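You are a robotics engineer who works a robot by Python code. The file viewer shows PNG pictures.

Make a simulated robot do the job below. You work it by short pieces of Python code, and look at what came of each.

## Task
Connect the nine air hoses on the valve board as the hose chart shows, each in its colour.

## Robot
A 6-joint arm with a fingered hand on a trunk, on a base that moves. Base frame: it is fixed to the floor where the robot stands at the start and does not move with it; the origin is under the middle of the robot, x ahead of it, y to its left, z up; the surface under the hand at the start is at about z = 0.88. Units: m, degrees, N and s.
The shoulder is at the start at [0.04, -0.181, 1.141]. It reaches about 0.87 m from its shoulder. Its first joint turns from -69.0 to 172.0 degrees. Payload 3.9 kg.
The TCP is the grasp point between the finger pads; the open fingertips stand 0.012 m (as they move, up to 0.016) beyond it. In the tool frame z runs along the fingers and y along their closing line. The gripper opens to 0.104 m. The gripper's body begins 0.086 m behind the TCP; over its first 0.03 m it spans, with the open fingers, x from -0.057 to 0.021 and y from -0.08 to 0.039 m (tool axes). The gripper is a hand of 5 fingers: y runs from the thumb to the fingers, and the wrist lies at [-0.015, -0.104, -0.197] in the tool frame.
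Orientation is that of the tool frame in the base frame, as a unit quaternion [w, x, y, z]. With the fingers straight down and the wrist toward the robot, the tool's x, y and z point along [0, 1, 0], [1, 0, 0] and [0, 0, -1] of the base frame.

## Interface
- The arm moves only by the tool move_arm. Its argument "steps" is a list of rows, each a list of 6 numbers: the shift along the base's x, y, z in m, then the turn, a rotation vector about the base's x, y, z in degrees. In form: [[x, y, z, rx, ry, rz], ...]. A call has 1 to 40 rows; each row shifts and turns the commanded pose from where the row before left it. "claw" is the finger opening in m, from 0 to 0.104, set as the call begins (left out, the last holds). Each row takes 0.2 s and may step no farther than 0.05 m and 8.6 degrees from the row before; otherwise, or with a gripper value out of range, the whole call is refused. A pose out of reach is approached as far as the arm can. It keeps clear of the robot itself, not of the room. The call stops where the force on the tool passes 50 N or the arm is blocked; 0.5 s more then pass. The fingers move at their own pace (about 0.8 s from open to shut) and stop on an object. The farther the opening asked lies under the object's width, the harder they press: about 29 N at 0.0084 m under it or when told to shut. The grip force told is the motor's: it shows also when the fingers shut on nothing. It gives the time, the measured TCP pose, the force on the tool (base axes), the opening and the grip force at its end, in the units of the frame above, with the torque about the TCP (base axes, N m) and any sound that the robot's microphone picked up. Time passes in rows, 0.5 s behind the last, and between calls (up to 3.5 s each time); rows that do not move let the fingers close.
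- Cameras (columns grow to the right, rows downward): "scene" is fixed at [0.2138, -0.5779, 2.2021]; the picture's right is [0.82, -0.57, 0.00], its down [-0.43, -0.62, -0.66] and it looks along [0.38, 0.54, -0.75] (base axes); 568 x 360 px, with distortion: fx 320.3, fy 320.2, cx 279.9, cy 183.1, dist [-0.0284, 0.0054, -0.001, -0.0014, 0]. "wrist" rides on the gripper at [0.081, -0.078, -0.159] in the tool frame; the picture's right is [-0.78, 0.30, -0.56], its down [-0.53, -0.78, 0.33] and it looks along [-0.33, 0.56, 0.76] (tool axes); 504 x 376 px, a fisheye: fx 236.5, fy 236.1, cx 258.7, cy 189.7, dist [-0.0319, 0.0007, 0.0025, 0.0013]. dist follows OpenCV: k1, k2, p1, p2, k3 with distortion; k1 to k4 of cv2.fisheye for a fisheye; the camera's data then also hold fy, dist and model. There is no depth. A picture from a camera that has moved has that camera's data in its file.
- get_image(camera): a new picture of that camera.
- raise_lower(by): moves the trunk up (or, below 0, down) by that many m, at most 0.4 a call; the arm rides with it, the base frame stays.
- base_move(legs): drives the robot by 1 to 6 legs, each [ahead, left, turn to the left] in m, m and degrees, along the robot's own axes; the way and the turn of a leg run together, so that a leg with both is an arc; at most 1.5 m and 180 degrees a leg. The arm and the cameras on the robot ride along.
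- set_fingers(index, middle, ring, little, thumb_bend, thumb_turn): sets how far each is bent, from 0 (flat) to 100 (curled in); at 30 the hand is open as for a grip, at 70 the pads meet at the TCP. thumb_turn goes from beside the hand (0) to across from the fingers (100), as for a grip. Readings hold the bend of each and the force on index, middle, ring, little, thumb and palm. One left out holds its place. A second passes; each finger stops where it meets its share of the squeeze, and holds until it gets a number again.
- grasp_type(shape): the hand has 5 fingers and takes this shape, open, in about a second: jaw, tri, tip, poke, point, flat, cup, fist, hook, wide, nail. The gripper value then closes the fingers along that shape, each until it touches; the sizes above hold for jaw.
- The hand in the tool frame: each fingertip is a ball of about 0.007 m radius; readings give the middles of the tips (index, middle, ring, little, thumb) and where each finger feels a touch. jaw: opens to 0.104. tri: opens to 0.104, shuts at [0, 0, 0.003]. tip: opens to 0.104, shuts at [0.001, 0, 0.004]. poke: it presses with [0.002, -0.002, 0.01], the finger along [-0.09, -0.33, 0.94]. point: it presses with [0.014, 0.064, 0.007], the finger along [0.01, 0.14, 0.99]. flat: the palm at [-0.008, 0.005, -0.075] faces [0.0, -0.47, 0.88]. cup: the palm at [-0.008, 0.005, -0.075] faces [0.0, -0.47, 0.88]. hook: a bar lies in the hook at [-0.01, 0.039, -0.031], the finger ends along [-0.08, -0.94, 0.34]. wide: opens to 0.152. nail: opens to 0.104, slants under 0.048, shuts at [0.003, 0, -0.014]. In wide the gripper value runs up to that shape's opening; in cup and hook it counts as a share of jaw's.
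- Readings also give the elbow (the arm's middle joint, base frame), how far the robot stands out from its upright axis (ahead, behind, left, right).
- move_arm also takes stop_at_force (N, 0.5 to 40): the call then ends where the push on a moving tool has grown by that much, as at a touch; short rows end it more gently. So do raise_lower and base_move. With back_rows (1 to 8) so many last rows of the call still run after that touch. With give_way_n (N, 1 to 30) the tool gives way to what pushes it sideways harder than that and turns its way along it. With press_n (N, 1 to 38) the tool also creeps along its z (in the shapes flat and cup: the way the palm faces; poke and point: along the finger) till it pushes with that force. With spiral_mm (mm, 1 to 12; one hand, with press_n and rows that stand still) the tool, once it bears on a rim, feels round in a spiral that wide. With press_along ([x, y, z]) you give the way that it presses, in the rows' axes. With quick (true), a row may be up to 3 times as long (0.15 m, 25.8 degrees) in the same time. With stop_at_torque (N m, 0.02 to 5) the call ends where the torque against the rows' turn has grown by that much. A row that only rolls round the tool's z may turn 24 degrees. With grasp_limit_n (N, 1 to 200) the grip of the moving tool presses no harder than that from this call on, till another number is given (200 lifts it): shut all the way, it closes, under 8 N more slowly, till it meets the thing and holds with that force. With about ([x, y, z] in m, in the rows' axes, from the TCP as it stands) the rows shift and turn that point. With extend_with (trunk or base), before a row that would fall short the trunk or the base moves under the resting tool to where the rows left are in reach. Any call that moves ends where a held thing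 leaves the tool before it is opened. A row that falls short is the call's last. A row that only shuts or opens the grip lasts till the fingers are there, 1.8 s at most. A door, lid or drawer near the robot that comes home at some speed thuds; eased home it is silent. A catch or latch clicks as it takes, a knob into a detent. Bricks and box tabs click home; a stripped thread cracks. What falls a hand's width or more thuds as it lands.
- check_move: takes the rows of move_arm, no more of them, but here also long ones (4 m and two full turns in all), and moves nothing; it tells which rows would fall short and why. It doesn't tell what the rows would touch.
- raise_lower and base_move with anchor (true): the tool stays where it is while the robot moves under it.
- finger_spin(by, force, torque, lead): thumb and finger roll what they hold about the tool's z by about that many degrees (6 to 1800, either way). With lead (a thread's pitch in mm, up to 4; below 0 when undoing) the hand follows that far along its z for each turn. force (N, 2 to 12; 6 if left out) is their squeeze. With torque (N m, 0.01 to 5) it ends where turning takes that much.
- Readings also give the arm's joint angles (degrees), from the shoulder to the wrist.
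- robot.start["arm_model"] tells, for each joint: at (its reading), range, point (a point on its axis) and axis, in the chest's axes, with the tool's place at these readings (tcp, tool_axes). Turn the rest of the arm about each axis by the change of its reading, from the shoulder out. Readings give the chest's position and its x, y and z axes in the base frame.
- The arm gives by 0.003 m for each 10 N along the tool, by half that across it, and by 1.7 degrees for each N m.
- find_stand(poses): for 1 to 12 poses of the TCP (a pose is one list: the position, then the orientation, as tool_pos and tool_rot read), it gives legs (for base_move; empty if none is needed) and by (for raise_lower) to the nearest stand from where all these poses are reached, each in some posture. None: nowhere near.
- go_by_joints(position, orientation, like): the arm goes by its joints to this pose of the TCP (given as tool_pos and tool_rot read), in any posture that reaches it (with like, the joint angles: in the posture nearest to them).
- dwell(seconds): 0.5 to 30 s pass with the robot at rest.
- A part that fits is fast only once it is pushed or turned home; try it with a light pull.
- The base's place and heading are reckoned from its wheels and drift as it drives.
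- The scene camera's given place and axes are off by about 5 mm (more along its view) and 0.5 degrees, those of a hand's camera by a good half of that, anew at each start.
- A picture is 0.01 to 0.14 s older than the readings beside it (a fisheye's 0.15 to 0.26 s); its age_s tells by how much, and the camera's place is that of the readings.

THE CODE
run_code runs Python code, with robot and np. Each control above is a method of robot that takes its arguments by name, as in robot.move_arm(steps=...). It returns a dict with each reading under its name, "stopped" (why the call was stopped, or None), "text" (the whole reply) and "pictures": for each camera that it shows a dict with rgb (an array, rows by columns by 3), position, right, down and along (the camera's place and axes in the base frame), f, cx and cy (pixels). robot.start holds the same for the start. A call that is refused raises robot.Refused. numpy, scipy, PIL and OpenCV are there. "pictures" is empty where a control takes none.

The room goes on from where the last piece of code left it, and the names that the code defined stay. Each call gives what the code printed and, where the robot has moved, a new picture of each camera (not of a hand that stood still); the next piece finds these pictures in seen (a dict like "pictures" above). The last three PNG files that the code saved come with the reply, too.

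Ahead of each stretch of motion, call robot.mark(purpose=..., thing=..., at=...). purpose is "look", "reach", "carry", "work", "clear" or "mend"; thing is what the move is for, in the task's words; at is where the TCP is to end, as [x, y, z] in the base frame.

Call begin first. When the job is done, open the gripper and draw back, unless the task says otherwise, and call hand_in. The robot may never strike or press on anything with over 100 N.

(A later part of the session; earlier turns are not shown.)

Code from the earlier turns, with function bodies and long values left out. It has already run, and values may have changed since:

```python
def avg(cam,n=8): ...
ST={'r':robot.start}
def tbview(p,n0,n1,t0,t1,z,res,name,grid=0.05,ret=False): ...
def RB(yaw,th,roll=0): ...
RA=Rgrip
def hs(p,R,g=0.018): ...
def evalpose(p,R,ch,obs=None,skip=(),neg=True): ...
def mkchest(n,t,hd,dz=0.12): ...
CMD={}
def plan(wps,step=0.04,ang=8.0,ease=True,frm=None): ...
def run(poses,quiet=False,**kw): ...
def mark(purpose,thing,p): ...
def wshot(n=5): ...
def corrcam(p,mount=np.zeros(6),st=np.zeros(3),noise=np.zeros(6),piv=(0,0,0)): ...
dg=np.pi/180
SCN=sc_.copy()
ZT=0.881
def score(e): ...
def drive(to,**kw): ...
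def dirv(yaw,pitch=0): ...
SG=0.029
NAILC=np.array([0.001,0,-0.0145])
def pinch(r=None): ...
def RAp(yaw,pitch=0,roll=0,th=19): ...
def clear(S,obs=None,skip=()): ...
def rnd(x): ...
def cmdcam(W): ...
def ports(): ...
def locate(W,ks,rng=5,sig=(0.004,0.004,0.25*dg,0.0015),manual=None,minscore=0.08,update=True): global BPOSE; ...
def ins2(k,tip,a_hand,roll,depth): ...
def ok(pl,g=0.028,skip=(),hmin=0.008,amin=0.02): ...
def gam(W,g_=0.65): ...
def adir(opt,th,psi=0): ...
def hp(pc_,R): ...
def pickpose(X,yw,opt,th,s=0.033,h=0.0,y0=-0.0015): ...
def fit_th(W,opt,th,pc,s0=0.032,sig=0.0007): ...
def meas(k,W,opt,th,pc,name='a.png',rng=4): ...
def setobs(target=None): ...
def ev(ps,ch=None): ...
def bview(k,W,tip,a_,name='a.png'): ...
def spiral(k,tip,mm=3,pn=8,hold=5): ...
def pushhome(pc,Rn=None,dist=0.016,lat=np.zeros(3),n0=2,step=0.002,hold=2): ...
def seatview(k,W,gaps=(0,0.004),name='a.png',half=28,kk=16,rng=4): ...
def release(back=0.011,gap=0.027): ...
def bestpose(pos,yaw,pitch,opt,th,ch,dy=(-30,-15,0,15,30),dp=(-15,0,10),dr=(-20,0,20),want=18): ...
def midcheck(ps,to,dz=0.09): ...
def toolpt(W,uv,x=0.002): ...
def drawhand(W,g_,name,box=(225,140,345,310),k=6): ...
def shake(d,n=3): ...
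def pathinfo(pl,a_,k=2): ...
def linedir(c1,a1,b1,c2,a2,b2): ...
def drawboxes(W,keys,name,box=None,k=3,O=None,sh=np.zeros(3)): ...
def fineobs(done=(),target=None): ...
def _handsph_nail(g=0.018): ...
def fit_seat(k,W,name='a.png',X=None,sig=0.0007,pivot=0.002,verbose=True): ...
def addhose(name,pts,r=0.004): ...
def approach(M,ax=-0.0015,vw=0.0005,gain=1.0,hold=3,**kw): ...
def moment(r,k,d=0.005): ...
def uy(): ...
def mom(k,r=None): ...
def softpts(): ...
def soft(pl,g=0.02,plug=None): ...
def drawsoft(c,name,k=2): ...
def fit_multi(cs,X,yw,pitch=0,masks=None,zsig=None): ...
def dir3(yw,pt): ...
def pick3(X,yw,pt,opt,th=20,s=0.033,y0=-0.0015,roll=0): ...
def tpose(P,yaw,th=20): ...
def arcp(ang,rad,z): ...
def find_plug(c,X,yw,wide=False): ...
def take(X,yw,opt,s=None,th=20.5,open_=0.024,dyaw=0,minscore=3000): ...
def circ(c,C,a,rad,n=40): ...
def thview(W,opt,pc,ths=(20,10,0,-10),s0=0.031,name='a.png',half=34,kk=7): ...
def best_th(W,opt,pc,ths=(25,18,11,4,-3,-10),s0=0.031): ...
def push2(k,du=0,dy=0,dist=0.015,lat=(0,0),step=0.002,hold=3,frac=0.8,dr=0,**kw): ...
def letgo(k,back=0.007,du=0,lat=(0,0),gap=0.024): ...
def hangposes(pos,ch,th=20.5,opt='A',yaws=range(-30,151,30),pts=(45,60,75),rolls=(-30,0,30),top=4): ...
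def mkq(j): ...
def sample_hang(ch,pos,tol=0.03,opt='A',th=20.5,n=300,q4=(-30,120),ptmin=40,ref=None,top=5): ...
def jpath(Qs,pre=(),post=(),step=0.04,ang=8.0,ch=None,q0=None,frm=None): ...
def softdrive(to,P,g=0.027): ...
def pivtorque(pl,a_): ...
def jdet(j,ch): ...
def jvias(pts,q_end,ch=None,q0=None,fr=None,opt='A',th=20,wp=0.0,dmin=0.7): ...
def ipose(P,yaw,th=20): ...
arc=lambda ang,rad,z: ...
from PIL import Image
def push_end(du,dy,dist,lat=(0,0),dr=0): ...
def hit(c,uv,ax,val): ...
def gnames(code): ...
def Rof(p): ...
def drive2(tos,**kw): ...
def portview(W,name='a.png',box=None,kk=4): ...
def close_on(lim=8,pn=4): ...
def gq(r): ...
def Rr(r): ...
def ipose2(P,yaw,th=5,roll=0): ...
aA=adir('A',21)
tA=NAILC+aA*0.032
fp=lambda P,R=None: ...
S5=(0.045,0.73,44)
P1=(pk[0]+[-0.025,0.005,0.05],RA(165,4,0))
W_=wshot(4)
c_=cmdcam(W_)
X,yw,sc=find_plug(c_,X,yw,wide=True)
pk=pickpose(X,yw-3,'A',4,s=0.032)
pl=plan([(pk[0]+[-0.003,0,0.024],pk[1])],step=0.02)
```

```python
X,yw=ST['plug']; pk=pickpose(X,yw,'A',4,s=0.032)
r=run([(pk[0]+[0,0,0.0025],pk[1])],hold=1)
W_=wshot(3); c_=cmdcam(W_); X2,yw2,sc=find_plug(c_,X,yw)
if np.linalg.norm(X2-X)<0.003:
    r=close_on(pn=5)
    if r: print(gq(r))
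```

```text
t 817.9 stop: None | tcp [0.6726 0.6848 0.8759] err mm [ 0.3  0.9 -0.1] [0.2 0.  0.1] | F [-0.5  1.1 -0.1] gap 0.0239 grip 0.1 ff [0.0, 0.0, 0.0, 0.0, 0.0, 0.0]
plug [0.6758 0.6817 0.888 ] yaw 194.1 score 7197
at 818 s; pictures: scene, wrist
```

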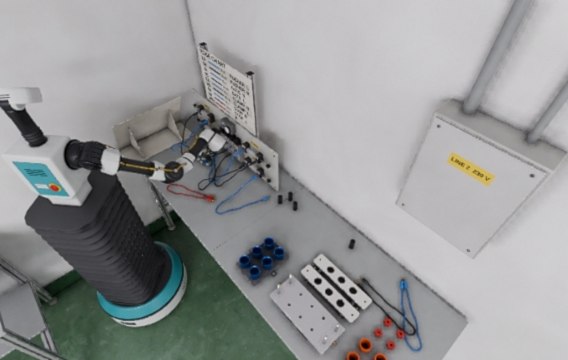

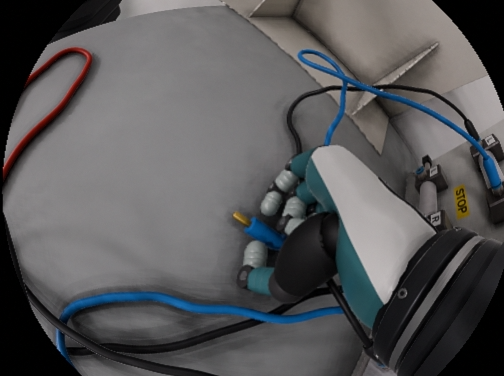

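```python
r=close_on(pn=5)
if r: print(gq(r))
W_=wshot(4)
if r and gq(r): o=thview(W_,'A',pinch(),ths=(12,4,-4,-12),s0=0.027)
```

```text
t 819.2 stop: None | tcp [0.672  0.6854 0.8716] err mm None None | F [ 0.2 -0.   3.7] gap 0.0251 grip 0.1 ff [1.5, 0.0, 0.0, 0.1, 1.9, 0.0]
    {'mean force': [0.03, 0.17, 3.15], 'touch': [[0.0056, 0.0161, -0.0073], None, None, None, [-0.002, -0.0221, -0.008]]}
pinch z 0.8861
t 821.0 stop: None | tcp [0.6716 0.6856 0.8711] err mm [-0.4  0.2 -0.5] [-0.3  0.3  0.1] | F [-1.2 -0.2  5.6] gap 0.0094 grip 8.0 ff [11.5, 0.0, 0.0, 0.1, 9.7, 0.0]
    {'mean force': [-0.17, -0.06, 4.68], 'touch': [[0.0039, 0.0079, -0.0133], None, None, None, [0.0019, -0.0078, -0.0153]]}
821.0 gap 9.4 F 11.5 | tipz -14.7 -15.8 touchz -13.3 -15.3 dy 15.7 tips dy 22.6
  th 12 psi 3.6 off [ 0.4 -0.6] s 23.1 score 6142 tip [25.5  0.9 -9.1]
  th 4 psi -0.9 off [ 0.2 -0.7] s 23.3 score 6129 tip [ 26.1  -1.  -12.5]
  th -4 psi -3.8 off [ 0.6 -0.7] s 24.6 score 6044 tip [ 27.4  -2.3 -15.4]
  th -12 psi -6.7 off [ 0.3 -1.1] s 26.3 score 5897 tip [ 28.4  -4.1 -19.4]
at 821 s; pictures: scene, wrist, a.png
```

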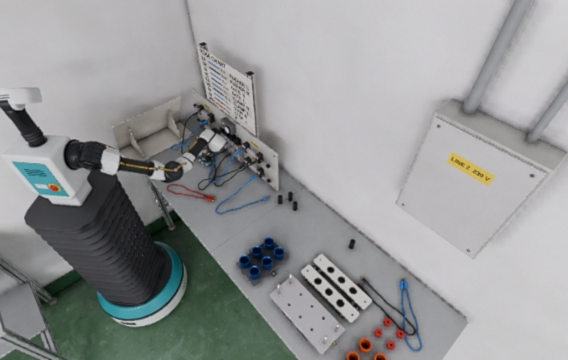

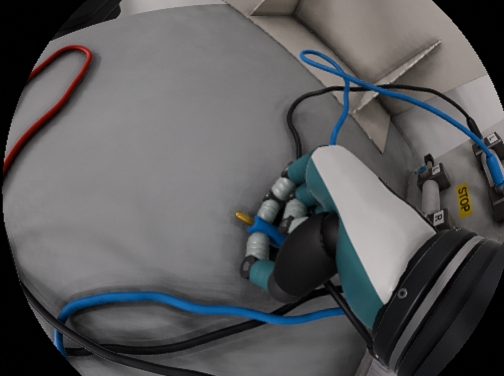

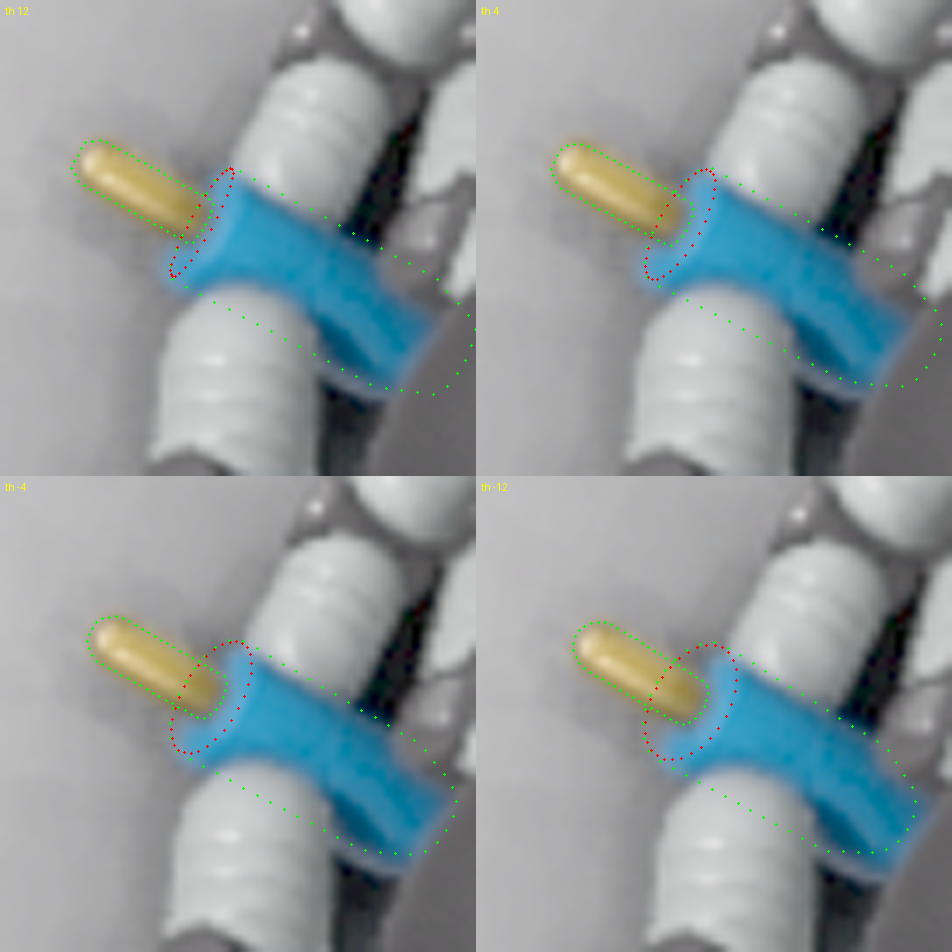

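```python
pc=pinch(); P0=CMD['p']+CMD['R']@pc; print(P0.round(4))
hq=lambda P,R:(np.array(P)-R@pc,R)
w=[hq(P0+[-0.004,-0.001,0.009],CMD['R']),hq([0.61,0.683,0.897],RA(188,10,0)),hq([0.555,0.695,0.895],RA(178,21,0)),hq([0.548,0.696,0.8895],RA(177,22,0))]
ev(w); pl=plan(w,step=0.018,ang=6)
if ok(pl,0.008,skip=('table',),hmin=0.004):
    mark('carry','blue hose plug for 2A (pull clear and grip farther back)',w[-1][0])
    r=run(pl,claw=0,grasp_limit_n=12); print(gq(r))
    W_=wshot(4); c_=cmdcam(W_); tbview(gam(c_,0.6),0.48,0.74,0.60,0.92,ZT+0.007,0.0003,'b.png',grid=0.02)
```

```text
[0.6698 0.6851 0.8856]
22 ([24, 45, 65, 78, -93, -79], (0.033, 'sol', 6)) (0.006, 'table', 0)
35 ([5, 53, 85, 89, -80, -57], (0.053, 'hose PUSHER L', 6)) (0.009, 'table', 0)
43 ([-5, 57, 94, 96, -72, -41], (0.082, 'hose PUSHER L', 6)) (0.006, 'table', 0)
44 ([-6, 56, 95, 96, -71, -40], (0.086, 'hose PUSHER L', 6)) (0.001, 'table', 0)
rows 9 ikerr 0.000 jump 7 margin (22, 0, [24, 45, 65, 78, -93, -79]) arm (0.033, 'sol', 6, 0) hand (0.01, 'hose 1A', 16, 0) end [-6, 56, 95, 96, -71, -40]
t 823.1 stop: None | tcp [0.5447 0.6944 0.8765] err mm [-0.6 -1.7  1.3] [ 0.1 -0.2  0.1] | F [0.4 0.2 0.8] gap 0.0073 grip 12.0 ff [10.6, 0.0, 0.1, 0.0, 10.9, 0.0]
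    {'touch': [[0.0041, 0.005, -0.0142], None, None, None, [0.0031, -0.0084, -0.0143]]}
823.1 gap 7.3 F 10.6 | tipz -14.1 -15.7 touchz -14.2 -14.3 dy 13.4 tips dy 21.5
at 823 s; pictures: scene, wrist, b.png
```

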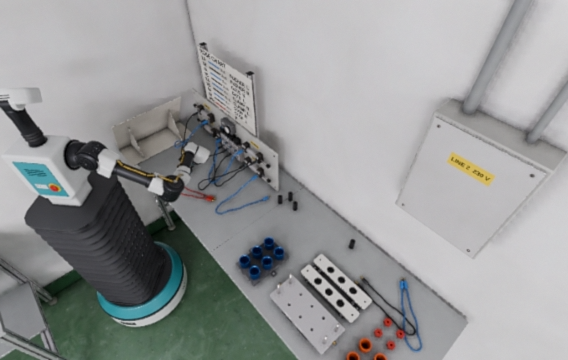

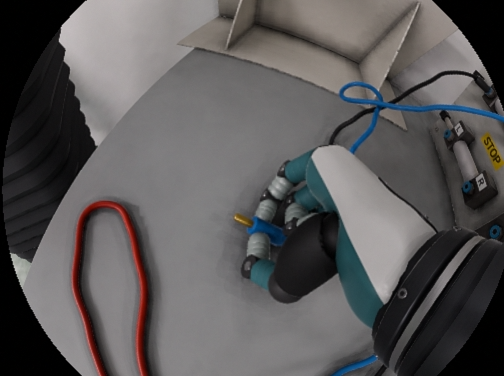

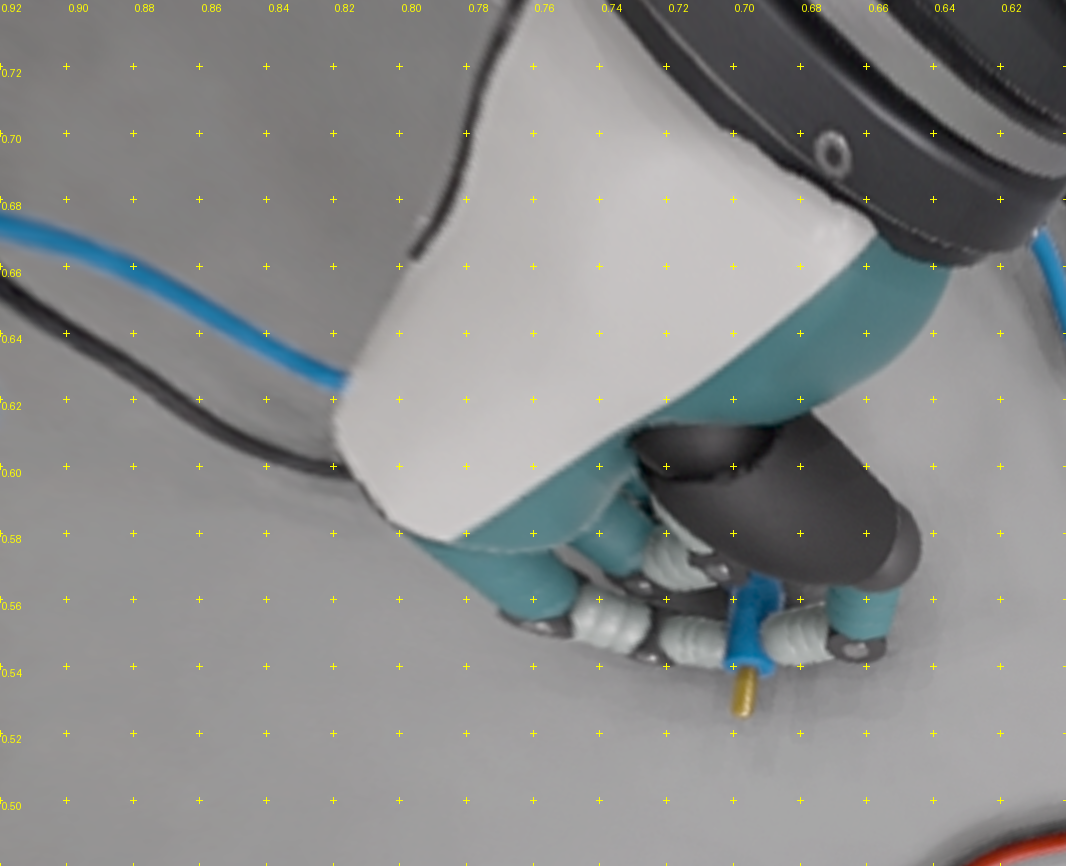

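```python
r=run([],hold=2,claw=0.022)
p0,R0=CMD['p'].copy(),CMD['R']
d=-dirv(177)*0.009
r=run([(p0+[0,0,0.008]+d*0.3,R0),(p0+[0,0,0.008]+d,R0),(p0+[0,0,0.002]+d,R0)],hold=2)
W_=wshot(4); c_=cmdcam(W_); X,yw,sc=find_plug(c_,np.array([0.555,0.696,ZT+0.007]),177,wide=True)
Pn=CMD['p']+CMD['R']@NAILC; print('s',SG-(Pn-X)@dirv(yw),'lat',(Pn-X)@dirv(yw+90))
tbview(gam(c_,0.6),0.50,0.62,0.63,0.77,ZT+0.007,0.0002,'b.png',grid=0.02)
```

```text
t 824.3 stop: None | tcp [0.5439 0.6968 0.8748] err mm [-1.3  1.2 -0.8] [ 0.  -0.2  0. ] | F [-0.  -0.2  1. ] gap 0.0232 grip 0.0 ff [0.0, 0.3, 0.0, 0.0, 0.0, 0.0]
    {'mean force': [-0.02, -0.3, 0.51]}
t 825.4 stop: None | tcp [0.5548 0.6949 0.8776] err mm [ 1.1 -0.6  0.3] [ 0.  -0.1  0. ] | F [ 0.2 -0.2  0.8] gap 0.0232 grip 0.2 ff [0.1, 0.0, 0.0, 0.1, 0.1, 0.1]
    {'mean force': [0.26, 0.23, -0.01]}
plug [0.5611 0.698  0.888 ] yaw 184.5 score 7014
s 0.026165203859835937 lat 0.0026793368200989805
at 825 s; pictures: scene, wrist, b.png
```

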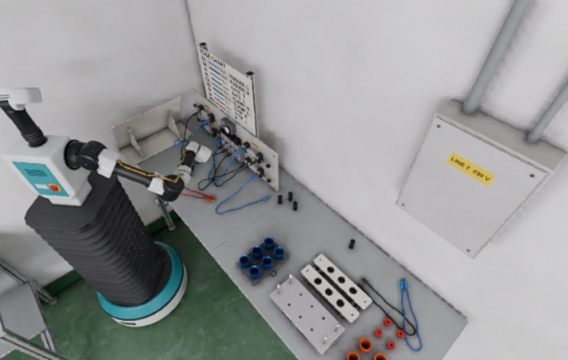

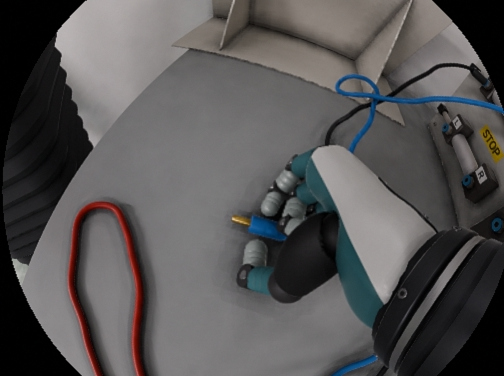

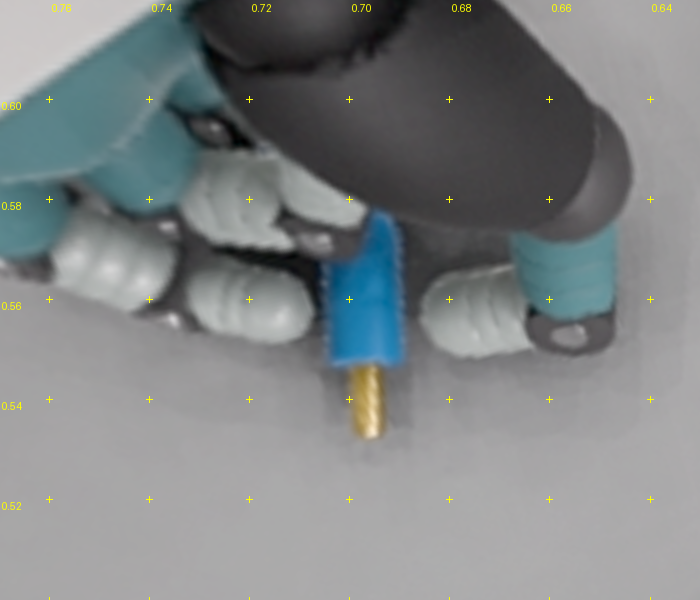

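```python
pk=pickpose(X,yw-3,'A',21,s=0.033); p0,R0=CMD['p'].copy(),CMD['R']
r=run([(p0+[0,0,0.008],R0),(p0+[0,0,0.014],R0),(pk[0]+[0,0,0.016],pk[1]),(pk[0]+[0,0,0.010],pk[1]),(pk[0]+[0,0,0.003],pk[1])],hold=1)
W_=wshot(4); c_=cmdcam(W_); X,yw,sc=find_plug(c_,X,yw,wide=True)
Pn=CMD['p']+CMD['R']@NAILC; s_=SG-(Pn-X)@dirv(yw); print('s',s_,'lat',(Pn-X)@dirv(yw+90))
if s_>0.027 and abs((Pn-X)@dirv(yw+90))<0.004:
    r=close_on(pn=4)
    if r: print(gq(r))
```

```text
t 826.8 stop: None | tcp [0.5621 0.6982 0.8742] err mm [ 1.3 -1.2 -2.9] [-0.1 -0.2  0. ] | F [-0.1 -0.4  0.4] gap 0.0232 grip 0.0 ff [0.0, 0.1, 0.1, 0.0, 0.1, 0.0]
plug [0.5722 0.7066 0.888 ] yaw 207.0 score 1566
s 0.019682835778091816 lat 0.003485727228252027
at 827 s; pictures: scene, wrist
```

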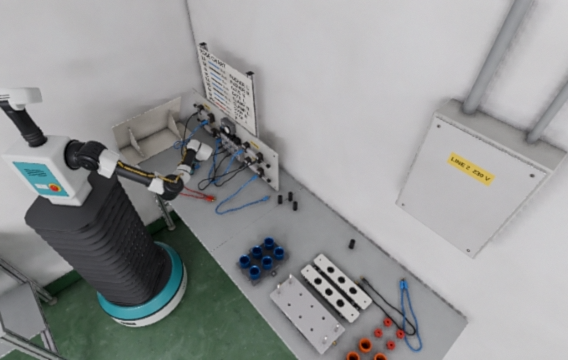

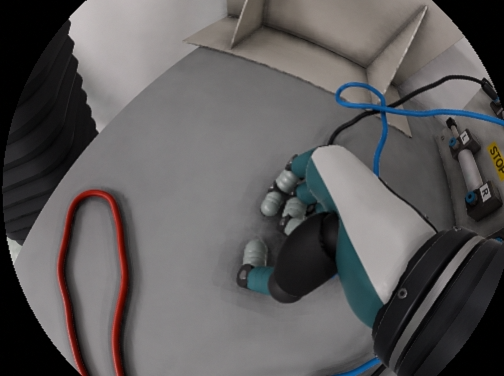

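```python
S=avg('scene',6); sc_=corrcam(S,SCN)
tbview(gam(sc_,0.8),0.45,0.86,0.5,1.05,ZT+0.007,0.0006,'b.png',grid=0.05)
```

```text
at 827 s; pictures: b.png
```

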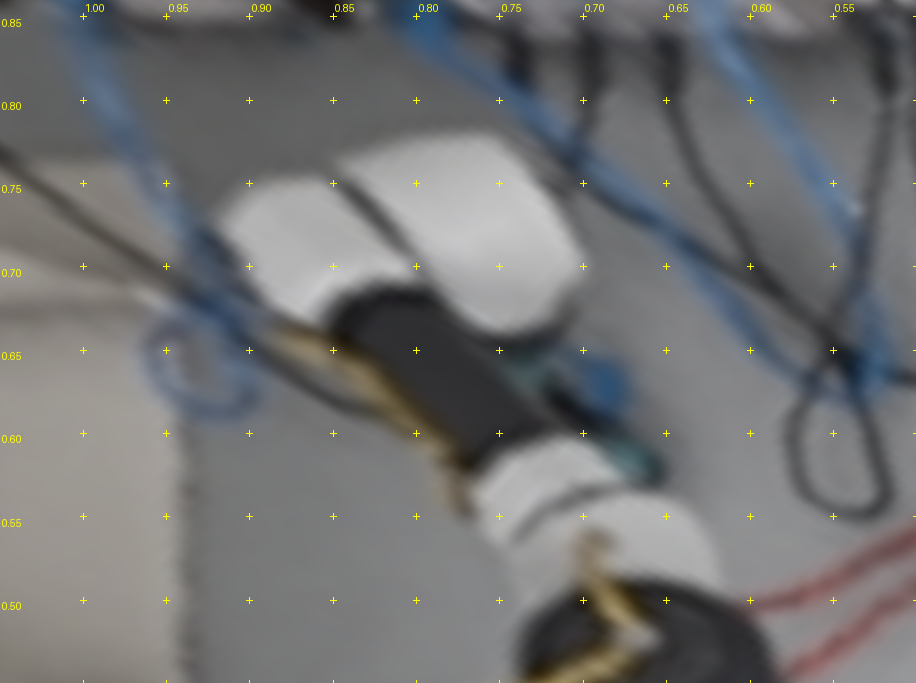

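```python
Xg=np.array([0.618,0.688,ZT+0.007])
Hv=pickpose(Xg,172,'A',14,s=0.033,h=0.04)
pl=plan([(CMD['p']+[0,0,0.03],CMD['R']),Hv],step=0.025)
if ok(pl,0.024,skip=('table',)):
    mark('mend','blue hose plug for 2A (slid back, gripped again)',Hv[0]-[0,0,0.04])
    r=run(pl,hold=3)
    W_=wshot(4); c_=cmdcam(W_); X,yw,sc=find_plug(c_,Xg,172,wide=True)
    tbview(gam(c_,0.6),0.55,0.70,0.62,0.80,ZT+0.007,0.0002,'b.png',grid=0.02)
```

```text
rows 5 ikerr 0.000 jump 4 margin (37, 0, [0, 55, 92, 95, -78, -43]) arm (0.053, 'hose PUSHER L', 6, 4) hand (0.046, 'hose 1A', 14, 4) end [0, 60, 91, 94, -69, -39]
t 828.6 stop: None | tcp [0.6189 0.6881 0.9142] err mm [-0.7 -1.1  0.5] [-0.1  0.1 -0. ] | F [-0.2 -0.7  0.6] gap 0.0232 grip 0.0 ff [0.1, 0.1, 0.0, 0.1, 0.0, 0.1]
    {'mean force': [0.3, 0.35, -0.05]}
plug [0.6195 0.6875 0.888 ] yaw 174.3 score 5440
at 829 s; pictures: scene, wrist, b.png
```

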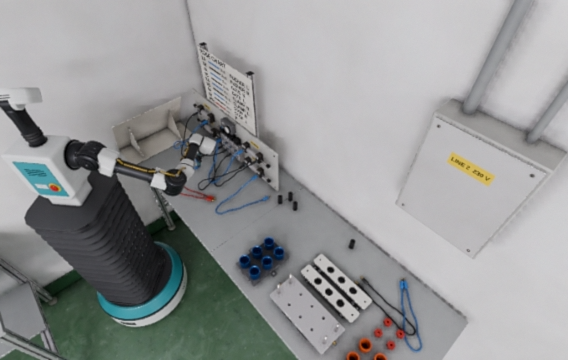

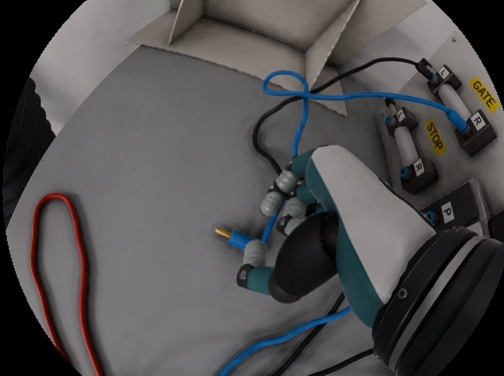

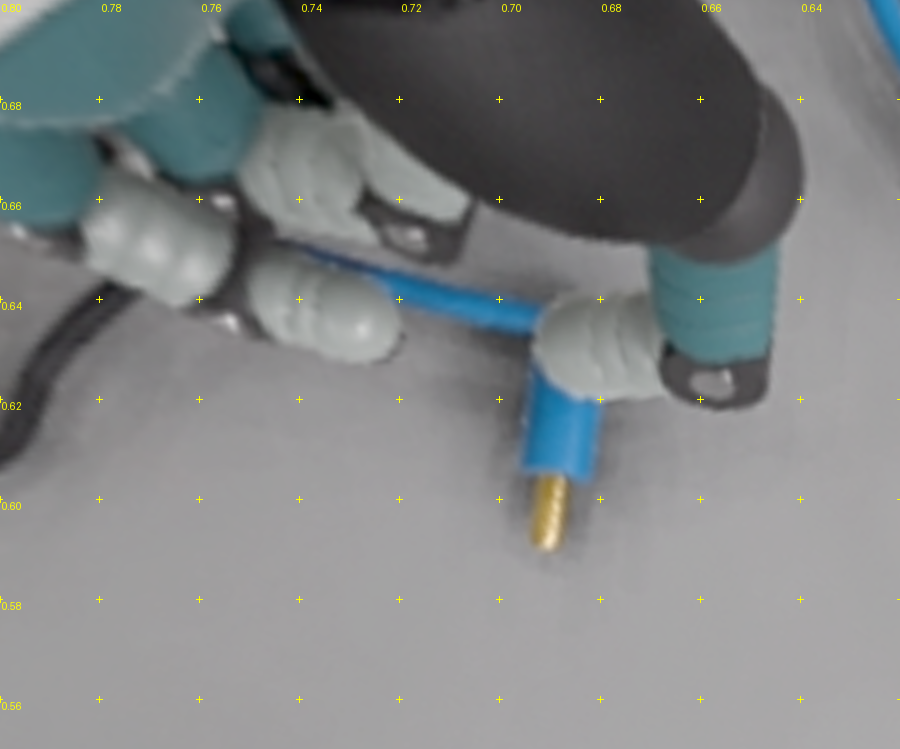

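```python
def take2(X,yw,opt,s,th,dyaw=0,smin=0.027,pn=4,roll=0):
    R=RB(yw+dyaw,th,roll) if opt=='B' else RA(yw+dyaw,th,roll)
    P=np.array(X)+dirv(yw)*(SG-s); p=P-R@(NAILC+[0,-0.0015,0]); h0=(CMD['p']-p)[2]
    pl=plan(([(p+[0,0,0.02],R)] if h0>0.022 else [])+[(p+[0,0,0.003],R)],step=0.016,ang=7)
    if not ok(pl,0.024,skip=('table',),hmin=0.003): return None
    r=run(pl,hold=1,**({} if abs(ST['r']['finger_gap']-0.024)<0.003 else dict(claw=0.024)))
    if r['stopped']: return None
    W_=wshot(4); c_=cmdcam(W_); X2,yw2,sc=find_plug(c_,X,yw); ST['plug']=(X2,yw2)
    Pn=CMD['p']+CMD['R']@(NAILC+[0,-0.0015,0]); s_=SG-(Pn-X2)@dirv(yw2); la=(Pn-X2)@dirv(yw2+90); print('s %.4f lat %.4f'%(s_,la))
    tbview(gam(c_,0.6),X[0]-0.06,X[0]+0.06,X[1]-0.06,X[1]+0.06,ZT+0.007,0.0002,'b.png',grid=0.02)
    if not(smin<s_<0.040) or abs(la)>0.004 or sc<2500: print('CHECK'); return None
    r=close_on(pn=pn)
    if r: print(gq(r))
    return r
mark('reach','blue hose plug for 2A',X)
r=take2(X,yw,'A',0.034,8,dyaw=10)
```

```text
rows 5 ikerr 0.000 jump 5 margin (39, 4, [5, 52, 85, 87, -76, -55]) arm (0.052, 'hose PUSHER L', 6, 0) hand (0.048, 'hose 1A', 14, 0) end [5, 52, 85, 87, -76, -55]
t 830.1 stop: None | tcp [0.6247 0.6888 0.8758] err mm [ 1.3  0.4 -0.7] [-0.1  0.1  0.1] | F [0.5 0.6 1.2] gap 0.0232 grip 0.2 ff [0.0, 0.0, 0.0, 0.0, 0.1, 0.1]
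plug [0.6186 0.6867 0.888 ] yaw 172.1 score 7347
s 0.0352 lat -0.0013
t 831.7 stop: None | tcp [0.6248 0.6877 0.8731] err mm None None | F [-1.2 -0.9  5. ] gap 0.0233 grip 0.0 ff [1.1, 0.1, 0.0, 0.1, 4.0, 0.0]
    {'mean force': [0.13, -0.16, 1.49], 'touch': [[0.0018, 0.0196, -0.0074], None, None, None, [-0.0017, -0.0213, -0.0086]]}
pinch z 0.8876
t 833.4 stop: None | tcp [0.6248 0.6881 0.8728] err mm [-0.1  0.4 -0.3] [ 0.1 -0.  -0. ] | F [ 0.7 -1.   5.3] gap 0.0092 grip 8.1 ff [9.7, 0.1, 0.0, 0.0, 9.6, 0.0]
    {'mean force': [0.13, -0.44, 3.94], 'touch': [[0.0038, 0.0067, -0.0137], None, None, None, [0.0009, -0.0077, -0.0142]]}
833.4 gap 9.2 F 9.7 | tipz -14.0 -15.8 touchz -13.7 -14.2 dy 14.4 tips dy 23.6
at 833 s; pictures: scene, wrist, b.png
```

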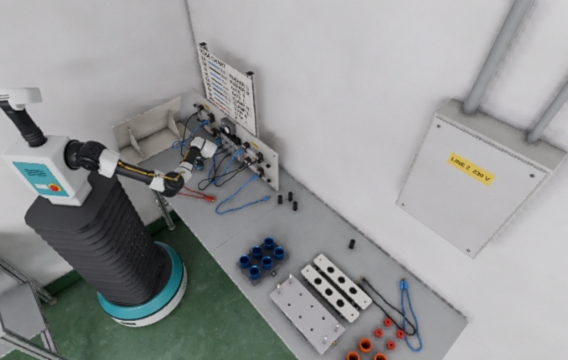

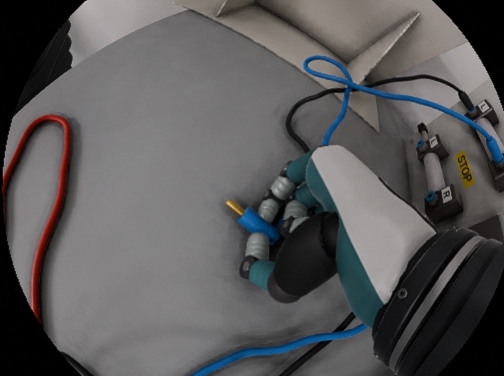

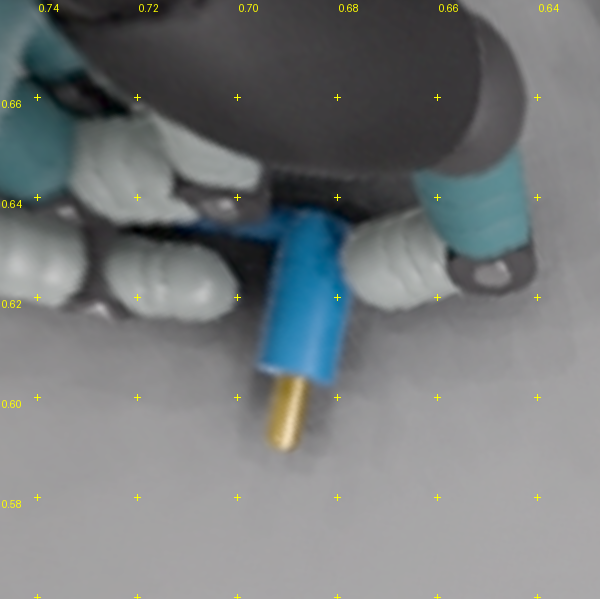

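```python
pc=pinch(); P0=CMD['p']+CMD['R']@pc
w=[hq(P0+[-0.003,0,0.012],CMD['R']),hq([0.585,0.70,0.925],RA(160,10,0)),hq([0.575,0.725,0.95],RA(120,12,0)),hq([0.585,0.725,0.95],RA(80,16,0)),hq([0.59,0.70,0.93],RA(45,22,5)),hq([0.595,0.685,0.905],RA(35,25,5))]
ev(w+[hq([0.595,0.685,0.888],RA(35,26,0))]); pl=jpath(w[1:],pre=w[:1],step=0.02,ang=8)
print(ok(pl,0.008,skip=('table',),hmin=0.004)); soft(pl,0.008); pathinfo(pl,adir('A',8),3)
```

```text
39 ([4, 53, 87, 88, -76, -54], (0.054, 'hose PUSHER L', 6)) (0.011, 'table', 0)
34 ([-21, 72, 109, 85, -41, -14], (0.108, 'hose PUSHER L', 6)) (0.037, 'table', 0)
20 ([-29, 65, 123, 29, -46, 61], (0.183, 'table', 7)) (0.062, 'table', 0)
20 ([-13, 31, 124, 1, -80, 75], (0.131, 'table', 2)) (0.062, 'table', 0)
21 ([-8, 21, 118, -13, -92, 101], (0.119, 'table', 3)) (0.041, 'table', 0)
19 ([-9, 19, 112, -19, -89, 112], (0.11, 'table', 4)) (0.016, 'table', 0)
15 ([-9, 15, 107, -28, -84, 112], (0.093, 'table', 7)) (-0.0, 'table', 0)
rows 24 ikerr 0.000 jump 15 margin (20, 23, [-9, 19, 112, -19, -89, 112]) arm (0.054, 'hose PUSHER L', 6, 0) hand (0.05, 'hose 1A', 14, 1) end [-9, 19, 112, -19, -89, 112]
True
soft {'2B': (0.014, 0, 10)}
[0.621 0.687 0.898] yaw -176 pitch -0 | [0.61  0.686 0.923] yaw 165 pitch -3 | [0.56  0.708 0.924] yaw 154 pitch 8 | [0.55  0.723 0.933] yaw 131 pitch 8 | [0.586 0.722 0.953] yaw 112 pitch 3 | [0.588 0.724 0.949] yaw 89 pitch 6 | [0.585 0.719 0.948] yaw 65 pitch 10 | [0.59  0.699 0.928] yaw 42 pitch 14 | [0.595 0.686 0.905] yaw 33 pitch 17 |
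at 833 s; pictures: scene, wrist
```

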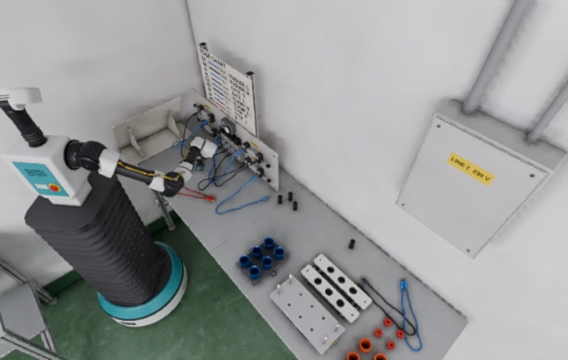

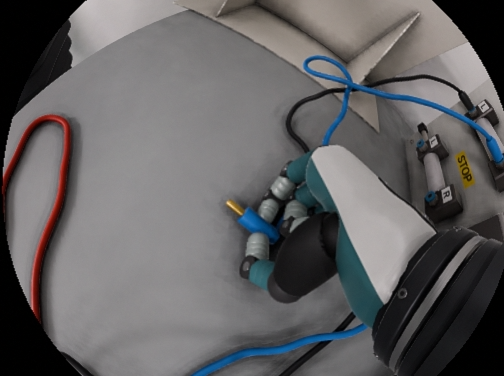

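```python
w=[hq(P0+[-0.003,0,0.015],CMD['R']),hq([0.60,0.70,0.97],RA(165,10,0)),hq([0.60,0.725,1.01],RA(125,12,0)),hq([0.60,0.725,1.01],RA(80,18,0)),hq([0.595,0.70,0.97],RA(48,24,5))]
ev(w); pl=jpath(w[1:],pre=w[:1],step=0.025,ang=8)
if ok(pl,0.008,skip=('table',),hmin=0.004):
    soft(pl,0.008); mark('carry','blue hose plug to 2A',ports()['2A'])
    r=run(pl[:2]); 
    if not r['stopped']: r=run(pl[2:],claw=0,grasp_limit_n=14); print(gq(r))
    W_=wshot(4); Image.fromarray(np.clip(W_['rgb'],0,255).astype(np.uint8)).resize((1008,752),Image.LANCZOS).save('b.png')
    o=thview(W_,'A',pinch(),ths=(12,4,-4,-12),s0=0.035)
```

```text
39 ([4, 54, 87, 88, -76, -54], (0.054, 'hose PUSHER L', 6)) (0.014, 'table', 0)
36 ([-20, 83, 108, 101, -40, -23], (0.108, 'hose PUSHER L', 6)) (0.081, 'hose 1A', 10)
-99 None (0.098, 'hose 1A', 10)
14 ([-12, 46, 130, 12, -84, 85], (0.153, 'table', 2)) (0.108, 'hose 1A', 2)
19 ([-8, 27, 124, -7, -95, 102], (0.121, 'table', 2)) (0.081, 'table', 0)
Traceback (most recent call last):
  File "code420", line 3, in <module>
    ev(w); pl=jpath(w[1:],pre=w[:1],step=0.025,ang=8)
              ~~~~~^^^^^^^^^^^^^^^^^^^^^^^^^^^^^^^^^^
  File "code297", line 7, in jpath
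    c=iks(*x,ch); assert c,'no ik'; c=[y for y in c if margin(y)>-3] or c; Q.append(min(c,key=lambda y:np.abs(y-Q[-1]).sum())); last=x
                         ^
AssertionError: no ik
at 833 s; pictures: none, as the robot has not moved
```

```python
w=[hq(P0+[-0.003,0,0.015],CMD['R']),hq([0.61,0.705,0.97],RA(165,10,0)),hq([0.63,0.745,1.005],RA(125,10,0)),hq([0.615,0.735,1.005],RA(80,16,0)),hq([0.595,0.70,0.97],RA(48,24,5))]
ev(w); pl=jpath(w[1:],pre=w[:1],step=0.025,ang=8)
if ok(pl,0.008,skip=('table',),hmin=0.004):
    soft(pl,0.008); mark('carry','blue hose plug to 2A',ports()['2A'])
    r=run(pl[:2]); 
    if not r['stopped']: r=run(pl[2:],claw=0,grasp_limit_n=14); print(gq(r))
    W_=wshot(4); Image.fromarray(np.clip(W_['rgb'],0,255).astype(np.uint8)).resize((1008,752),Image.LANCZOS).save('b.png')
    o=thview(W_,'A',pinch(),ths=(12,4,-4,-12),s0=0.035)
```

```text
39 ([4, 54, 87, 88, -76, -54], (0.054, 'hose PUSHER L', 6)) (0.014, 'table', 0)
38 ([-12, 74, 106, 94, -50, -22], (0.105, 'hose PUSHER L', 6)) (0.072, 'hose 1A', 10)
25 ([-10, 63, 118, 47, -58, 41], (0.166, 'gauge', 6)) (0.073, 'hose 1A', 10)
19 ([-4, 38, 125, 9, -88, 75], (0.124, 'table', 2)) (0.095, 'hose 1A', 2)
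19 ([-8, 27, 124, -7, -95, 102], (0.121, 'table', 2)) (0.081, 'table', 0)
rows 21 ikerr 0.000 jump 13 margin (19, 15, [-4, 38, 125, 10, -88, 75]) arm (0.054, 'hose PUSHER L', 6, 0) hand (0.048, 'hose 1A', 14, 1) end [-8, 27, 124, -7, -95, 102]
soft {'2B': (0.016, 0, 10)}
t 834.5 stop: None | tcp [0.628  0.6822 0.9065] err mm [-1.7  0.7 -2.4] [-0.1  0.3 -0.1] | F [ 0.1 -0.3 -0.5] gap 0.0074 grip 3.8 ff [4.1, 0.0, 0.0, 0.1, 4.1, 0.0]
    {'touch': [[0.004, 0.0058, -0.0125], None, None, None, [0.0016, -0.0087, -0.0152]]}
t 839.7 stop: None | tcp [0.5974 0.702  0.9537] err mm [ 0.6 -1.1 -2.6] [ 0.3  0.3 -0. ] | F [0.2 0.4 0.2] gap 0.0066 grip 6.1 ff [8.5, 0.0, 0.1, 0.0, 8.1, 0.1]
    {'touch': [[0.0033, 0.0054, -0.0129], None, None, None, [0.0015, -0.0079, -0.0149]]}
839.7 gap 6.6 F 8.5 | tipz -13.2 -14.8 touchz -12.9 -14.9 dy 13.3 tips dy 23.2
  th 12 psi 1.3 off [ 0.5 -0.4] s 32.5 score 7152 tip [34.1 -0.9 -6.6]
  th 4 psi -3.1 off [ 0.2 -0.4] s 32.5 score 7264 tip [ 34.7  -3.4 -11.4]
  th -4 psi -6.3 off [ 0.2 -0.6] s 33.6 score 6853 tip [ 35.6  -5.6 -16. ]
  th -12 psi -11.6 off [0.2 0.1] s 36.5 score 5958 tip [ 37.4  -8.5 -21.2]
at 840 s; pictures: scene, wrist, b.png, a.png
```

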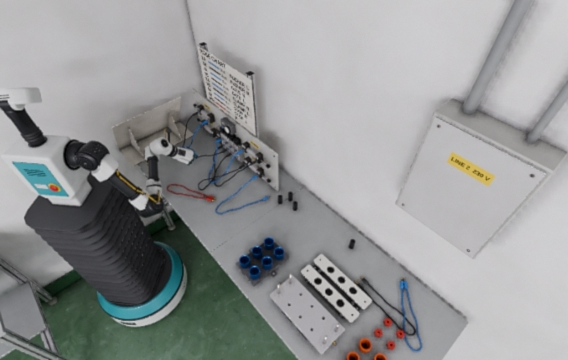

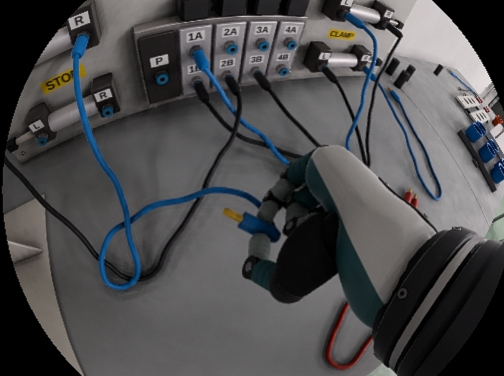

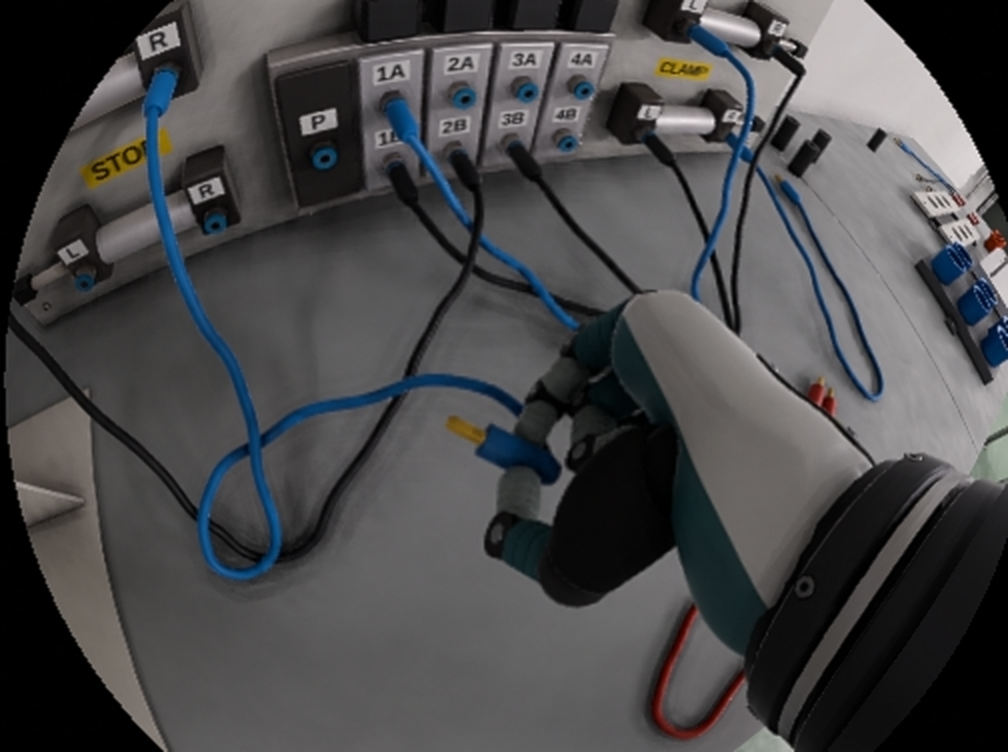

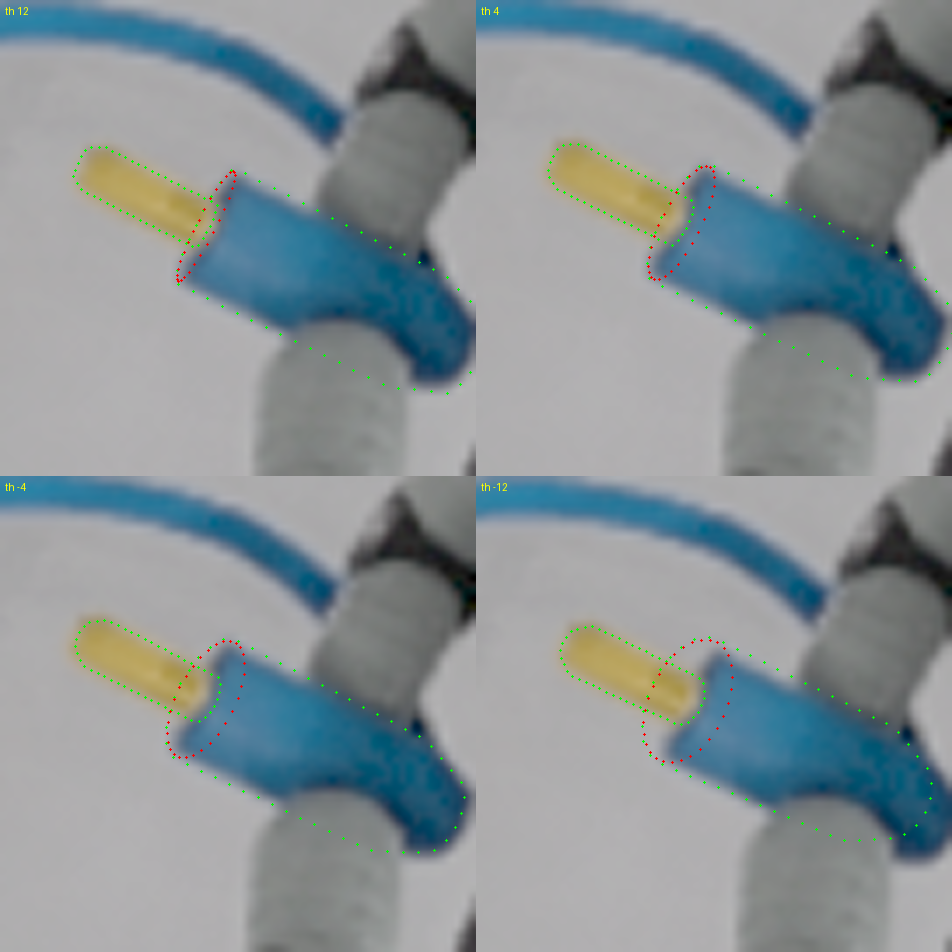

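```python
k='2A'; c=locate(W_,['P','2A','3A','4A','4B','STOP R','STOP L'],rng=6,sig=(0.006,0.006,0.5*dg,0.0015)); setobs(k)
tip,a=fit_th(W_,'A',8,pinch())
av=adir('A',19,0)
for ro_ in (30,38,45,52):
    print(ro_,[rnd(clear(hs(*ins2(k,tip,av,ro_,d),0.008),skip=('fit 2A',))) for d in (-0.012,0.003)],rnd(clear(hs(*ins2(k,pinch()+av*0.0325,av,ro_,0.015),0.008),skip=('fit 2A',))))
ro=42; E=ins2(k,tip,av,ro,-0.012)
w=[hq([0.66,0.675,0.995],RA(22,22,22)),(E[0]+[-0.035,0,0.012],E[1]),E]; ev(w)
pl=plan(w,step=0.03,ang=8); print(ok(pl,0.008,skip=('fit 2A',),hmin=0.003)); soft(pl,0.008,plug=a)
```

```text
board [ 8.0690e-01  6.4950e-01  1.3464e+00 -1.0000e-04] shift mm [0.5 0.6 0.1] res px {'P': 0.5, '2A': 0.3, '3A': 0.2, '4A': 0.3, '4B': 0.3, 'STOP R': 0.2, 'STOP L': 0.9}
  th 8 psi -0.7 off [ 0.4 -0.4] s 32.5 score 7250 tip [34.5 -2.  -8.9]
30 [(0.012, 'plug 1A', 5), (0.007, 'plug 1A', 5)] (0.012, 'plug 1A', 5)
38 [(0.016, 'plug 1A', 5), (0.011, 'plug 1A', 5)] (0.014, 'fit 3A', 2)
45 [(0.019, 'plug 1A', 5), (0.013, 'reg', 20)] (0.014, 'fit 3A', 2)
52 [(0.017, 'hose 3B', 2), (0.014, 'plug 3B', 2)] (0.016, 'fit 3A', 2)
10 ([2, 46, 115, 24, -104, 134], (0.148, 'table', 2)) (0.078, 'hose 1A', 0)
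18 ([3, 60, 100, 51, -86, 154], (0.1, 'gauge', 6)) (0.03, 'hose 1A', 4)
25 ([14, 51, 88, 44, -89, 143], (0.068, 'gauge', 6)) (0.017, 'plug 1A', 5)
rows 10 ikerr 0.000 jump 9 margin (11, 3, [1, 44, 116, 21, -104, 132]) arm (0.068, 'gauge', 6, 9) hand (0.018, 'plug 1A', 5, 9) end [14, 51, 88, 44, -89, 143]
True
soft {'1A': (0.009, 9, 21), '2B': (0.028, 9, 1), '3B': (0.029, 9, 2)}
at 840 s; pictures: scene, wrist
```

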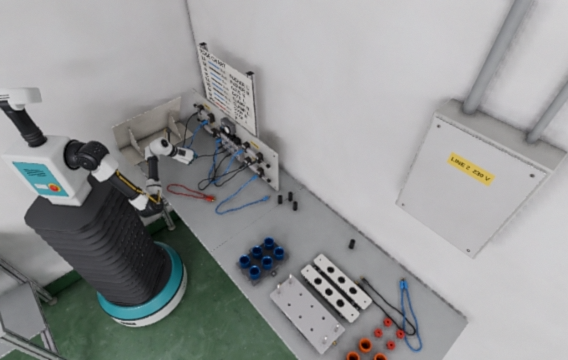

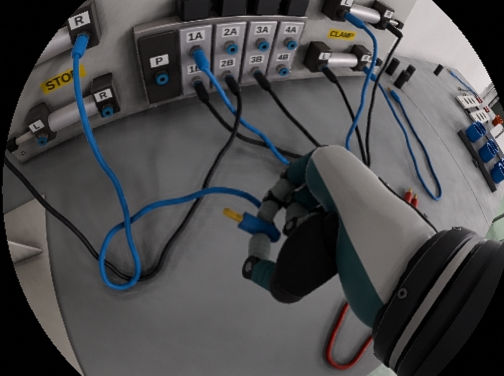

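```python
av=adir('A',17,-1); E=ins2(k,tip,av,ro,-0.012)
w=[hq([0.66,0.675,0.995],RA(22,20,22)),(E[0]+[-0.035,0,0.012],E[1]),E]
pl=plan(w,step=0.03,ang=8)
if ok(pl,0.008,skip=('fit 2A',),hmin=0.003):
    r=run(pl,hold=1); print(gq(r))
    W_=wshot(4); c=locate(W_,['2A','3A','4A','4B'],rng=5); setobs(k)
    th_=best_th(W_,'A',pinch(),ths=(16,12,8,4,0,-4),s0=0.0325); M=meas(k,W_,'A',th_+3,pinch())
```

```text
rows 10 ikerr 0.000 jump 9 margin (9, 3, [2, 44, 115, 22, -106, 130]) arm (0.064, 'gauge', 6, 9) hand (0.018, 'plug 1A', 5, 9) end [16, 51, 87, 45, -91, 141]
t 843.3 stop: None | tcp [0.7657 0.6592 0.9736] err mm [ 1.4  0.7 -0. ] [ 0.   0.1 -0.1] | F [-0.1 -0.6 -0.2] gap 0.0066 grip 6.6 ff [7.1, 0.0, 0.0, 0.0, 6.9, 0.1]
    {'touch': [[0.0049, 0.0057, -0.0134], None, None, None, [0.0009, -0.0078, -0.0149]]}
843.3 gap 6.6 F 7.1 | tipz -13.2 -15.0 touchz -13.4 -14.9 dy 13.5 tips dy 23.4
board [8.045e-01 6.492e-01 1.006e+00 3.000e-04] shift mm [-2.4 -0.3  0.4] res px {'2A': 0.4, '3A': 0.2, '4A': 0.2, '4B': 0.2}
  th 16 psi 1.7 off [0.2 0.1] s 32.0 score 6729 tip [33.5  0.  -5.2]
  th 12 psi 1.2 off [ 0.2 -0.5] s 31.9 score 6947 tip [34.1 -0.9 -7.4]
  th 8 psi 0.5 off [ 0.5 -0.9] s 32.2 score 6974 tip [34.7 -1.6 -9.2]
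  th 4 psi -1.3 off [ 0.4 -0.9] s 32.1 score 6965 tip [ 34.8  -2.7 -11.5]
  th 0 psi -2.8 off [ 0.4 -1.1] s 32.7 score 6835 tip [ 35.5  -3.8 -13.8]
  th -4 psi -5.2 off [ 0.3 -1. ] s 33.4 score 6577 tip [ 36.1  -5.  -16.2]
theta 5.9
  th 8.92935743353856 psi 1.2 off [ 0.5 -0.8] s 32.1 score 6963 tip [34.6 -1.2 -8.6]
  collar 0.22 shift [0.4 0.3 0.1] | tip-mouth ax -9.5 lat -0.7 view 1.1 l [-0.02  0.96  0.28] v [-0.    0.28 -0.96] plug dir [ 0.992 -0.099  0.078]
at 843 s; pictures: scene, wrist, a.png
```

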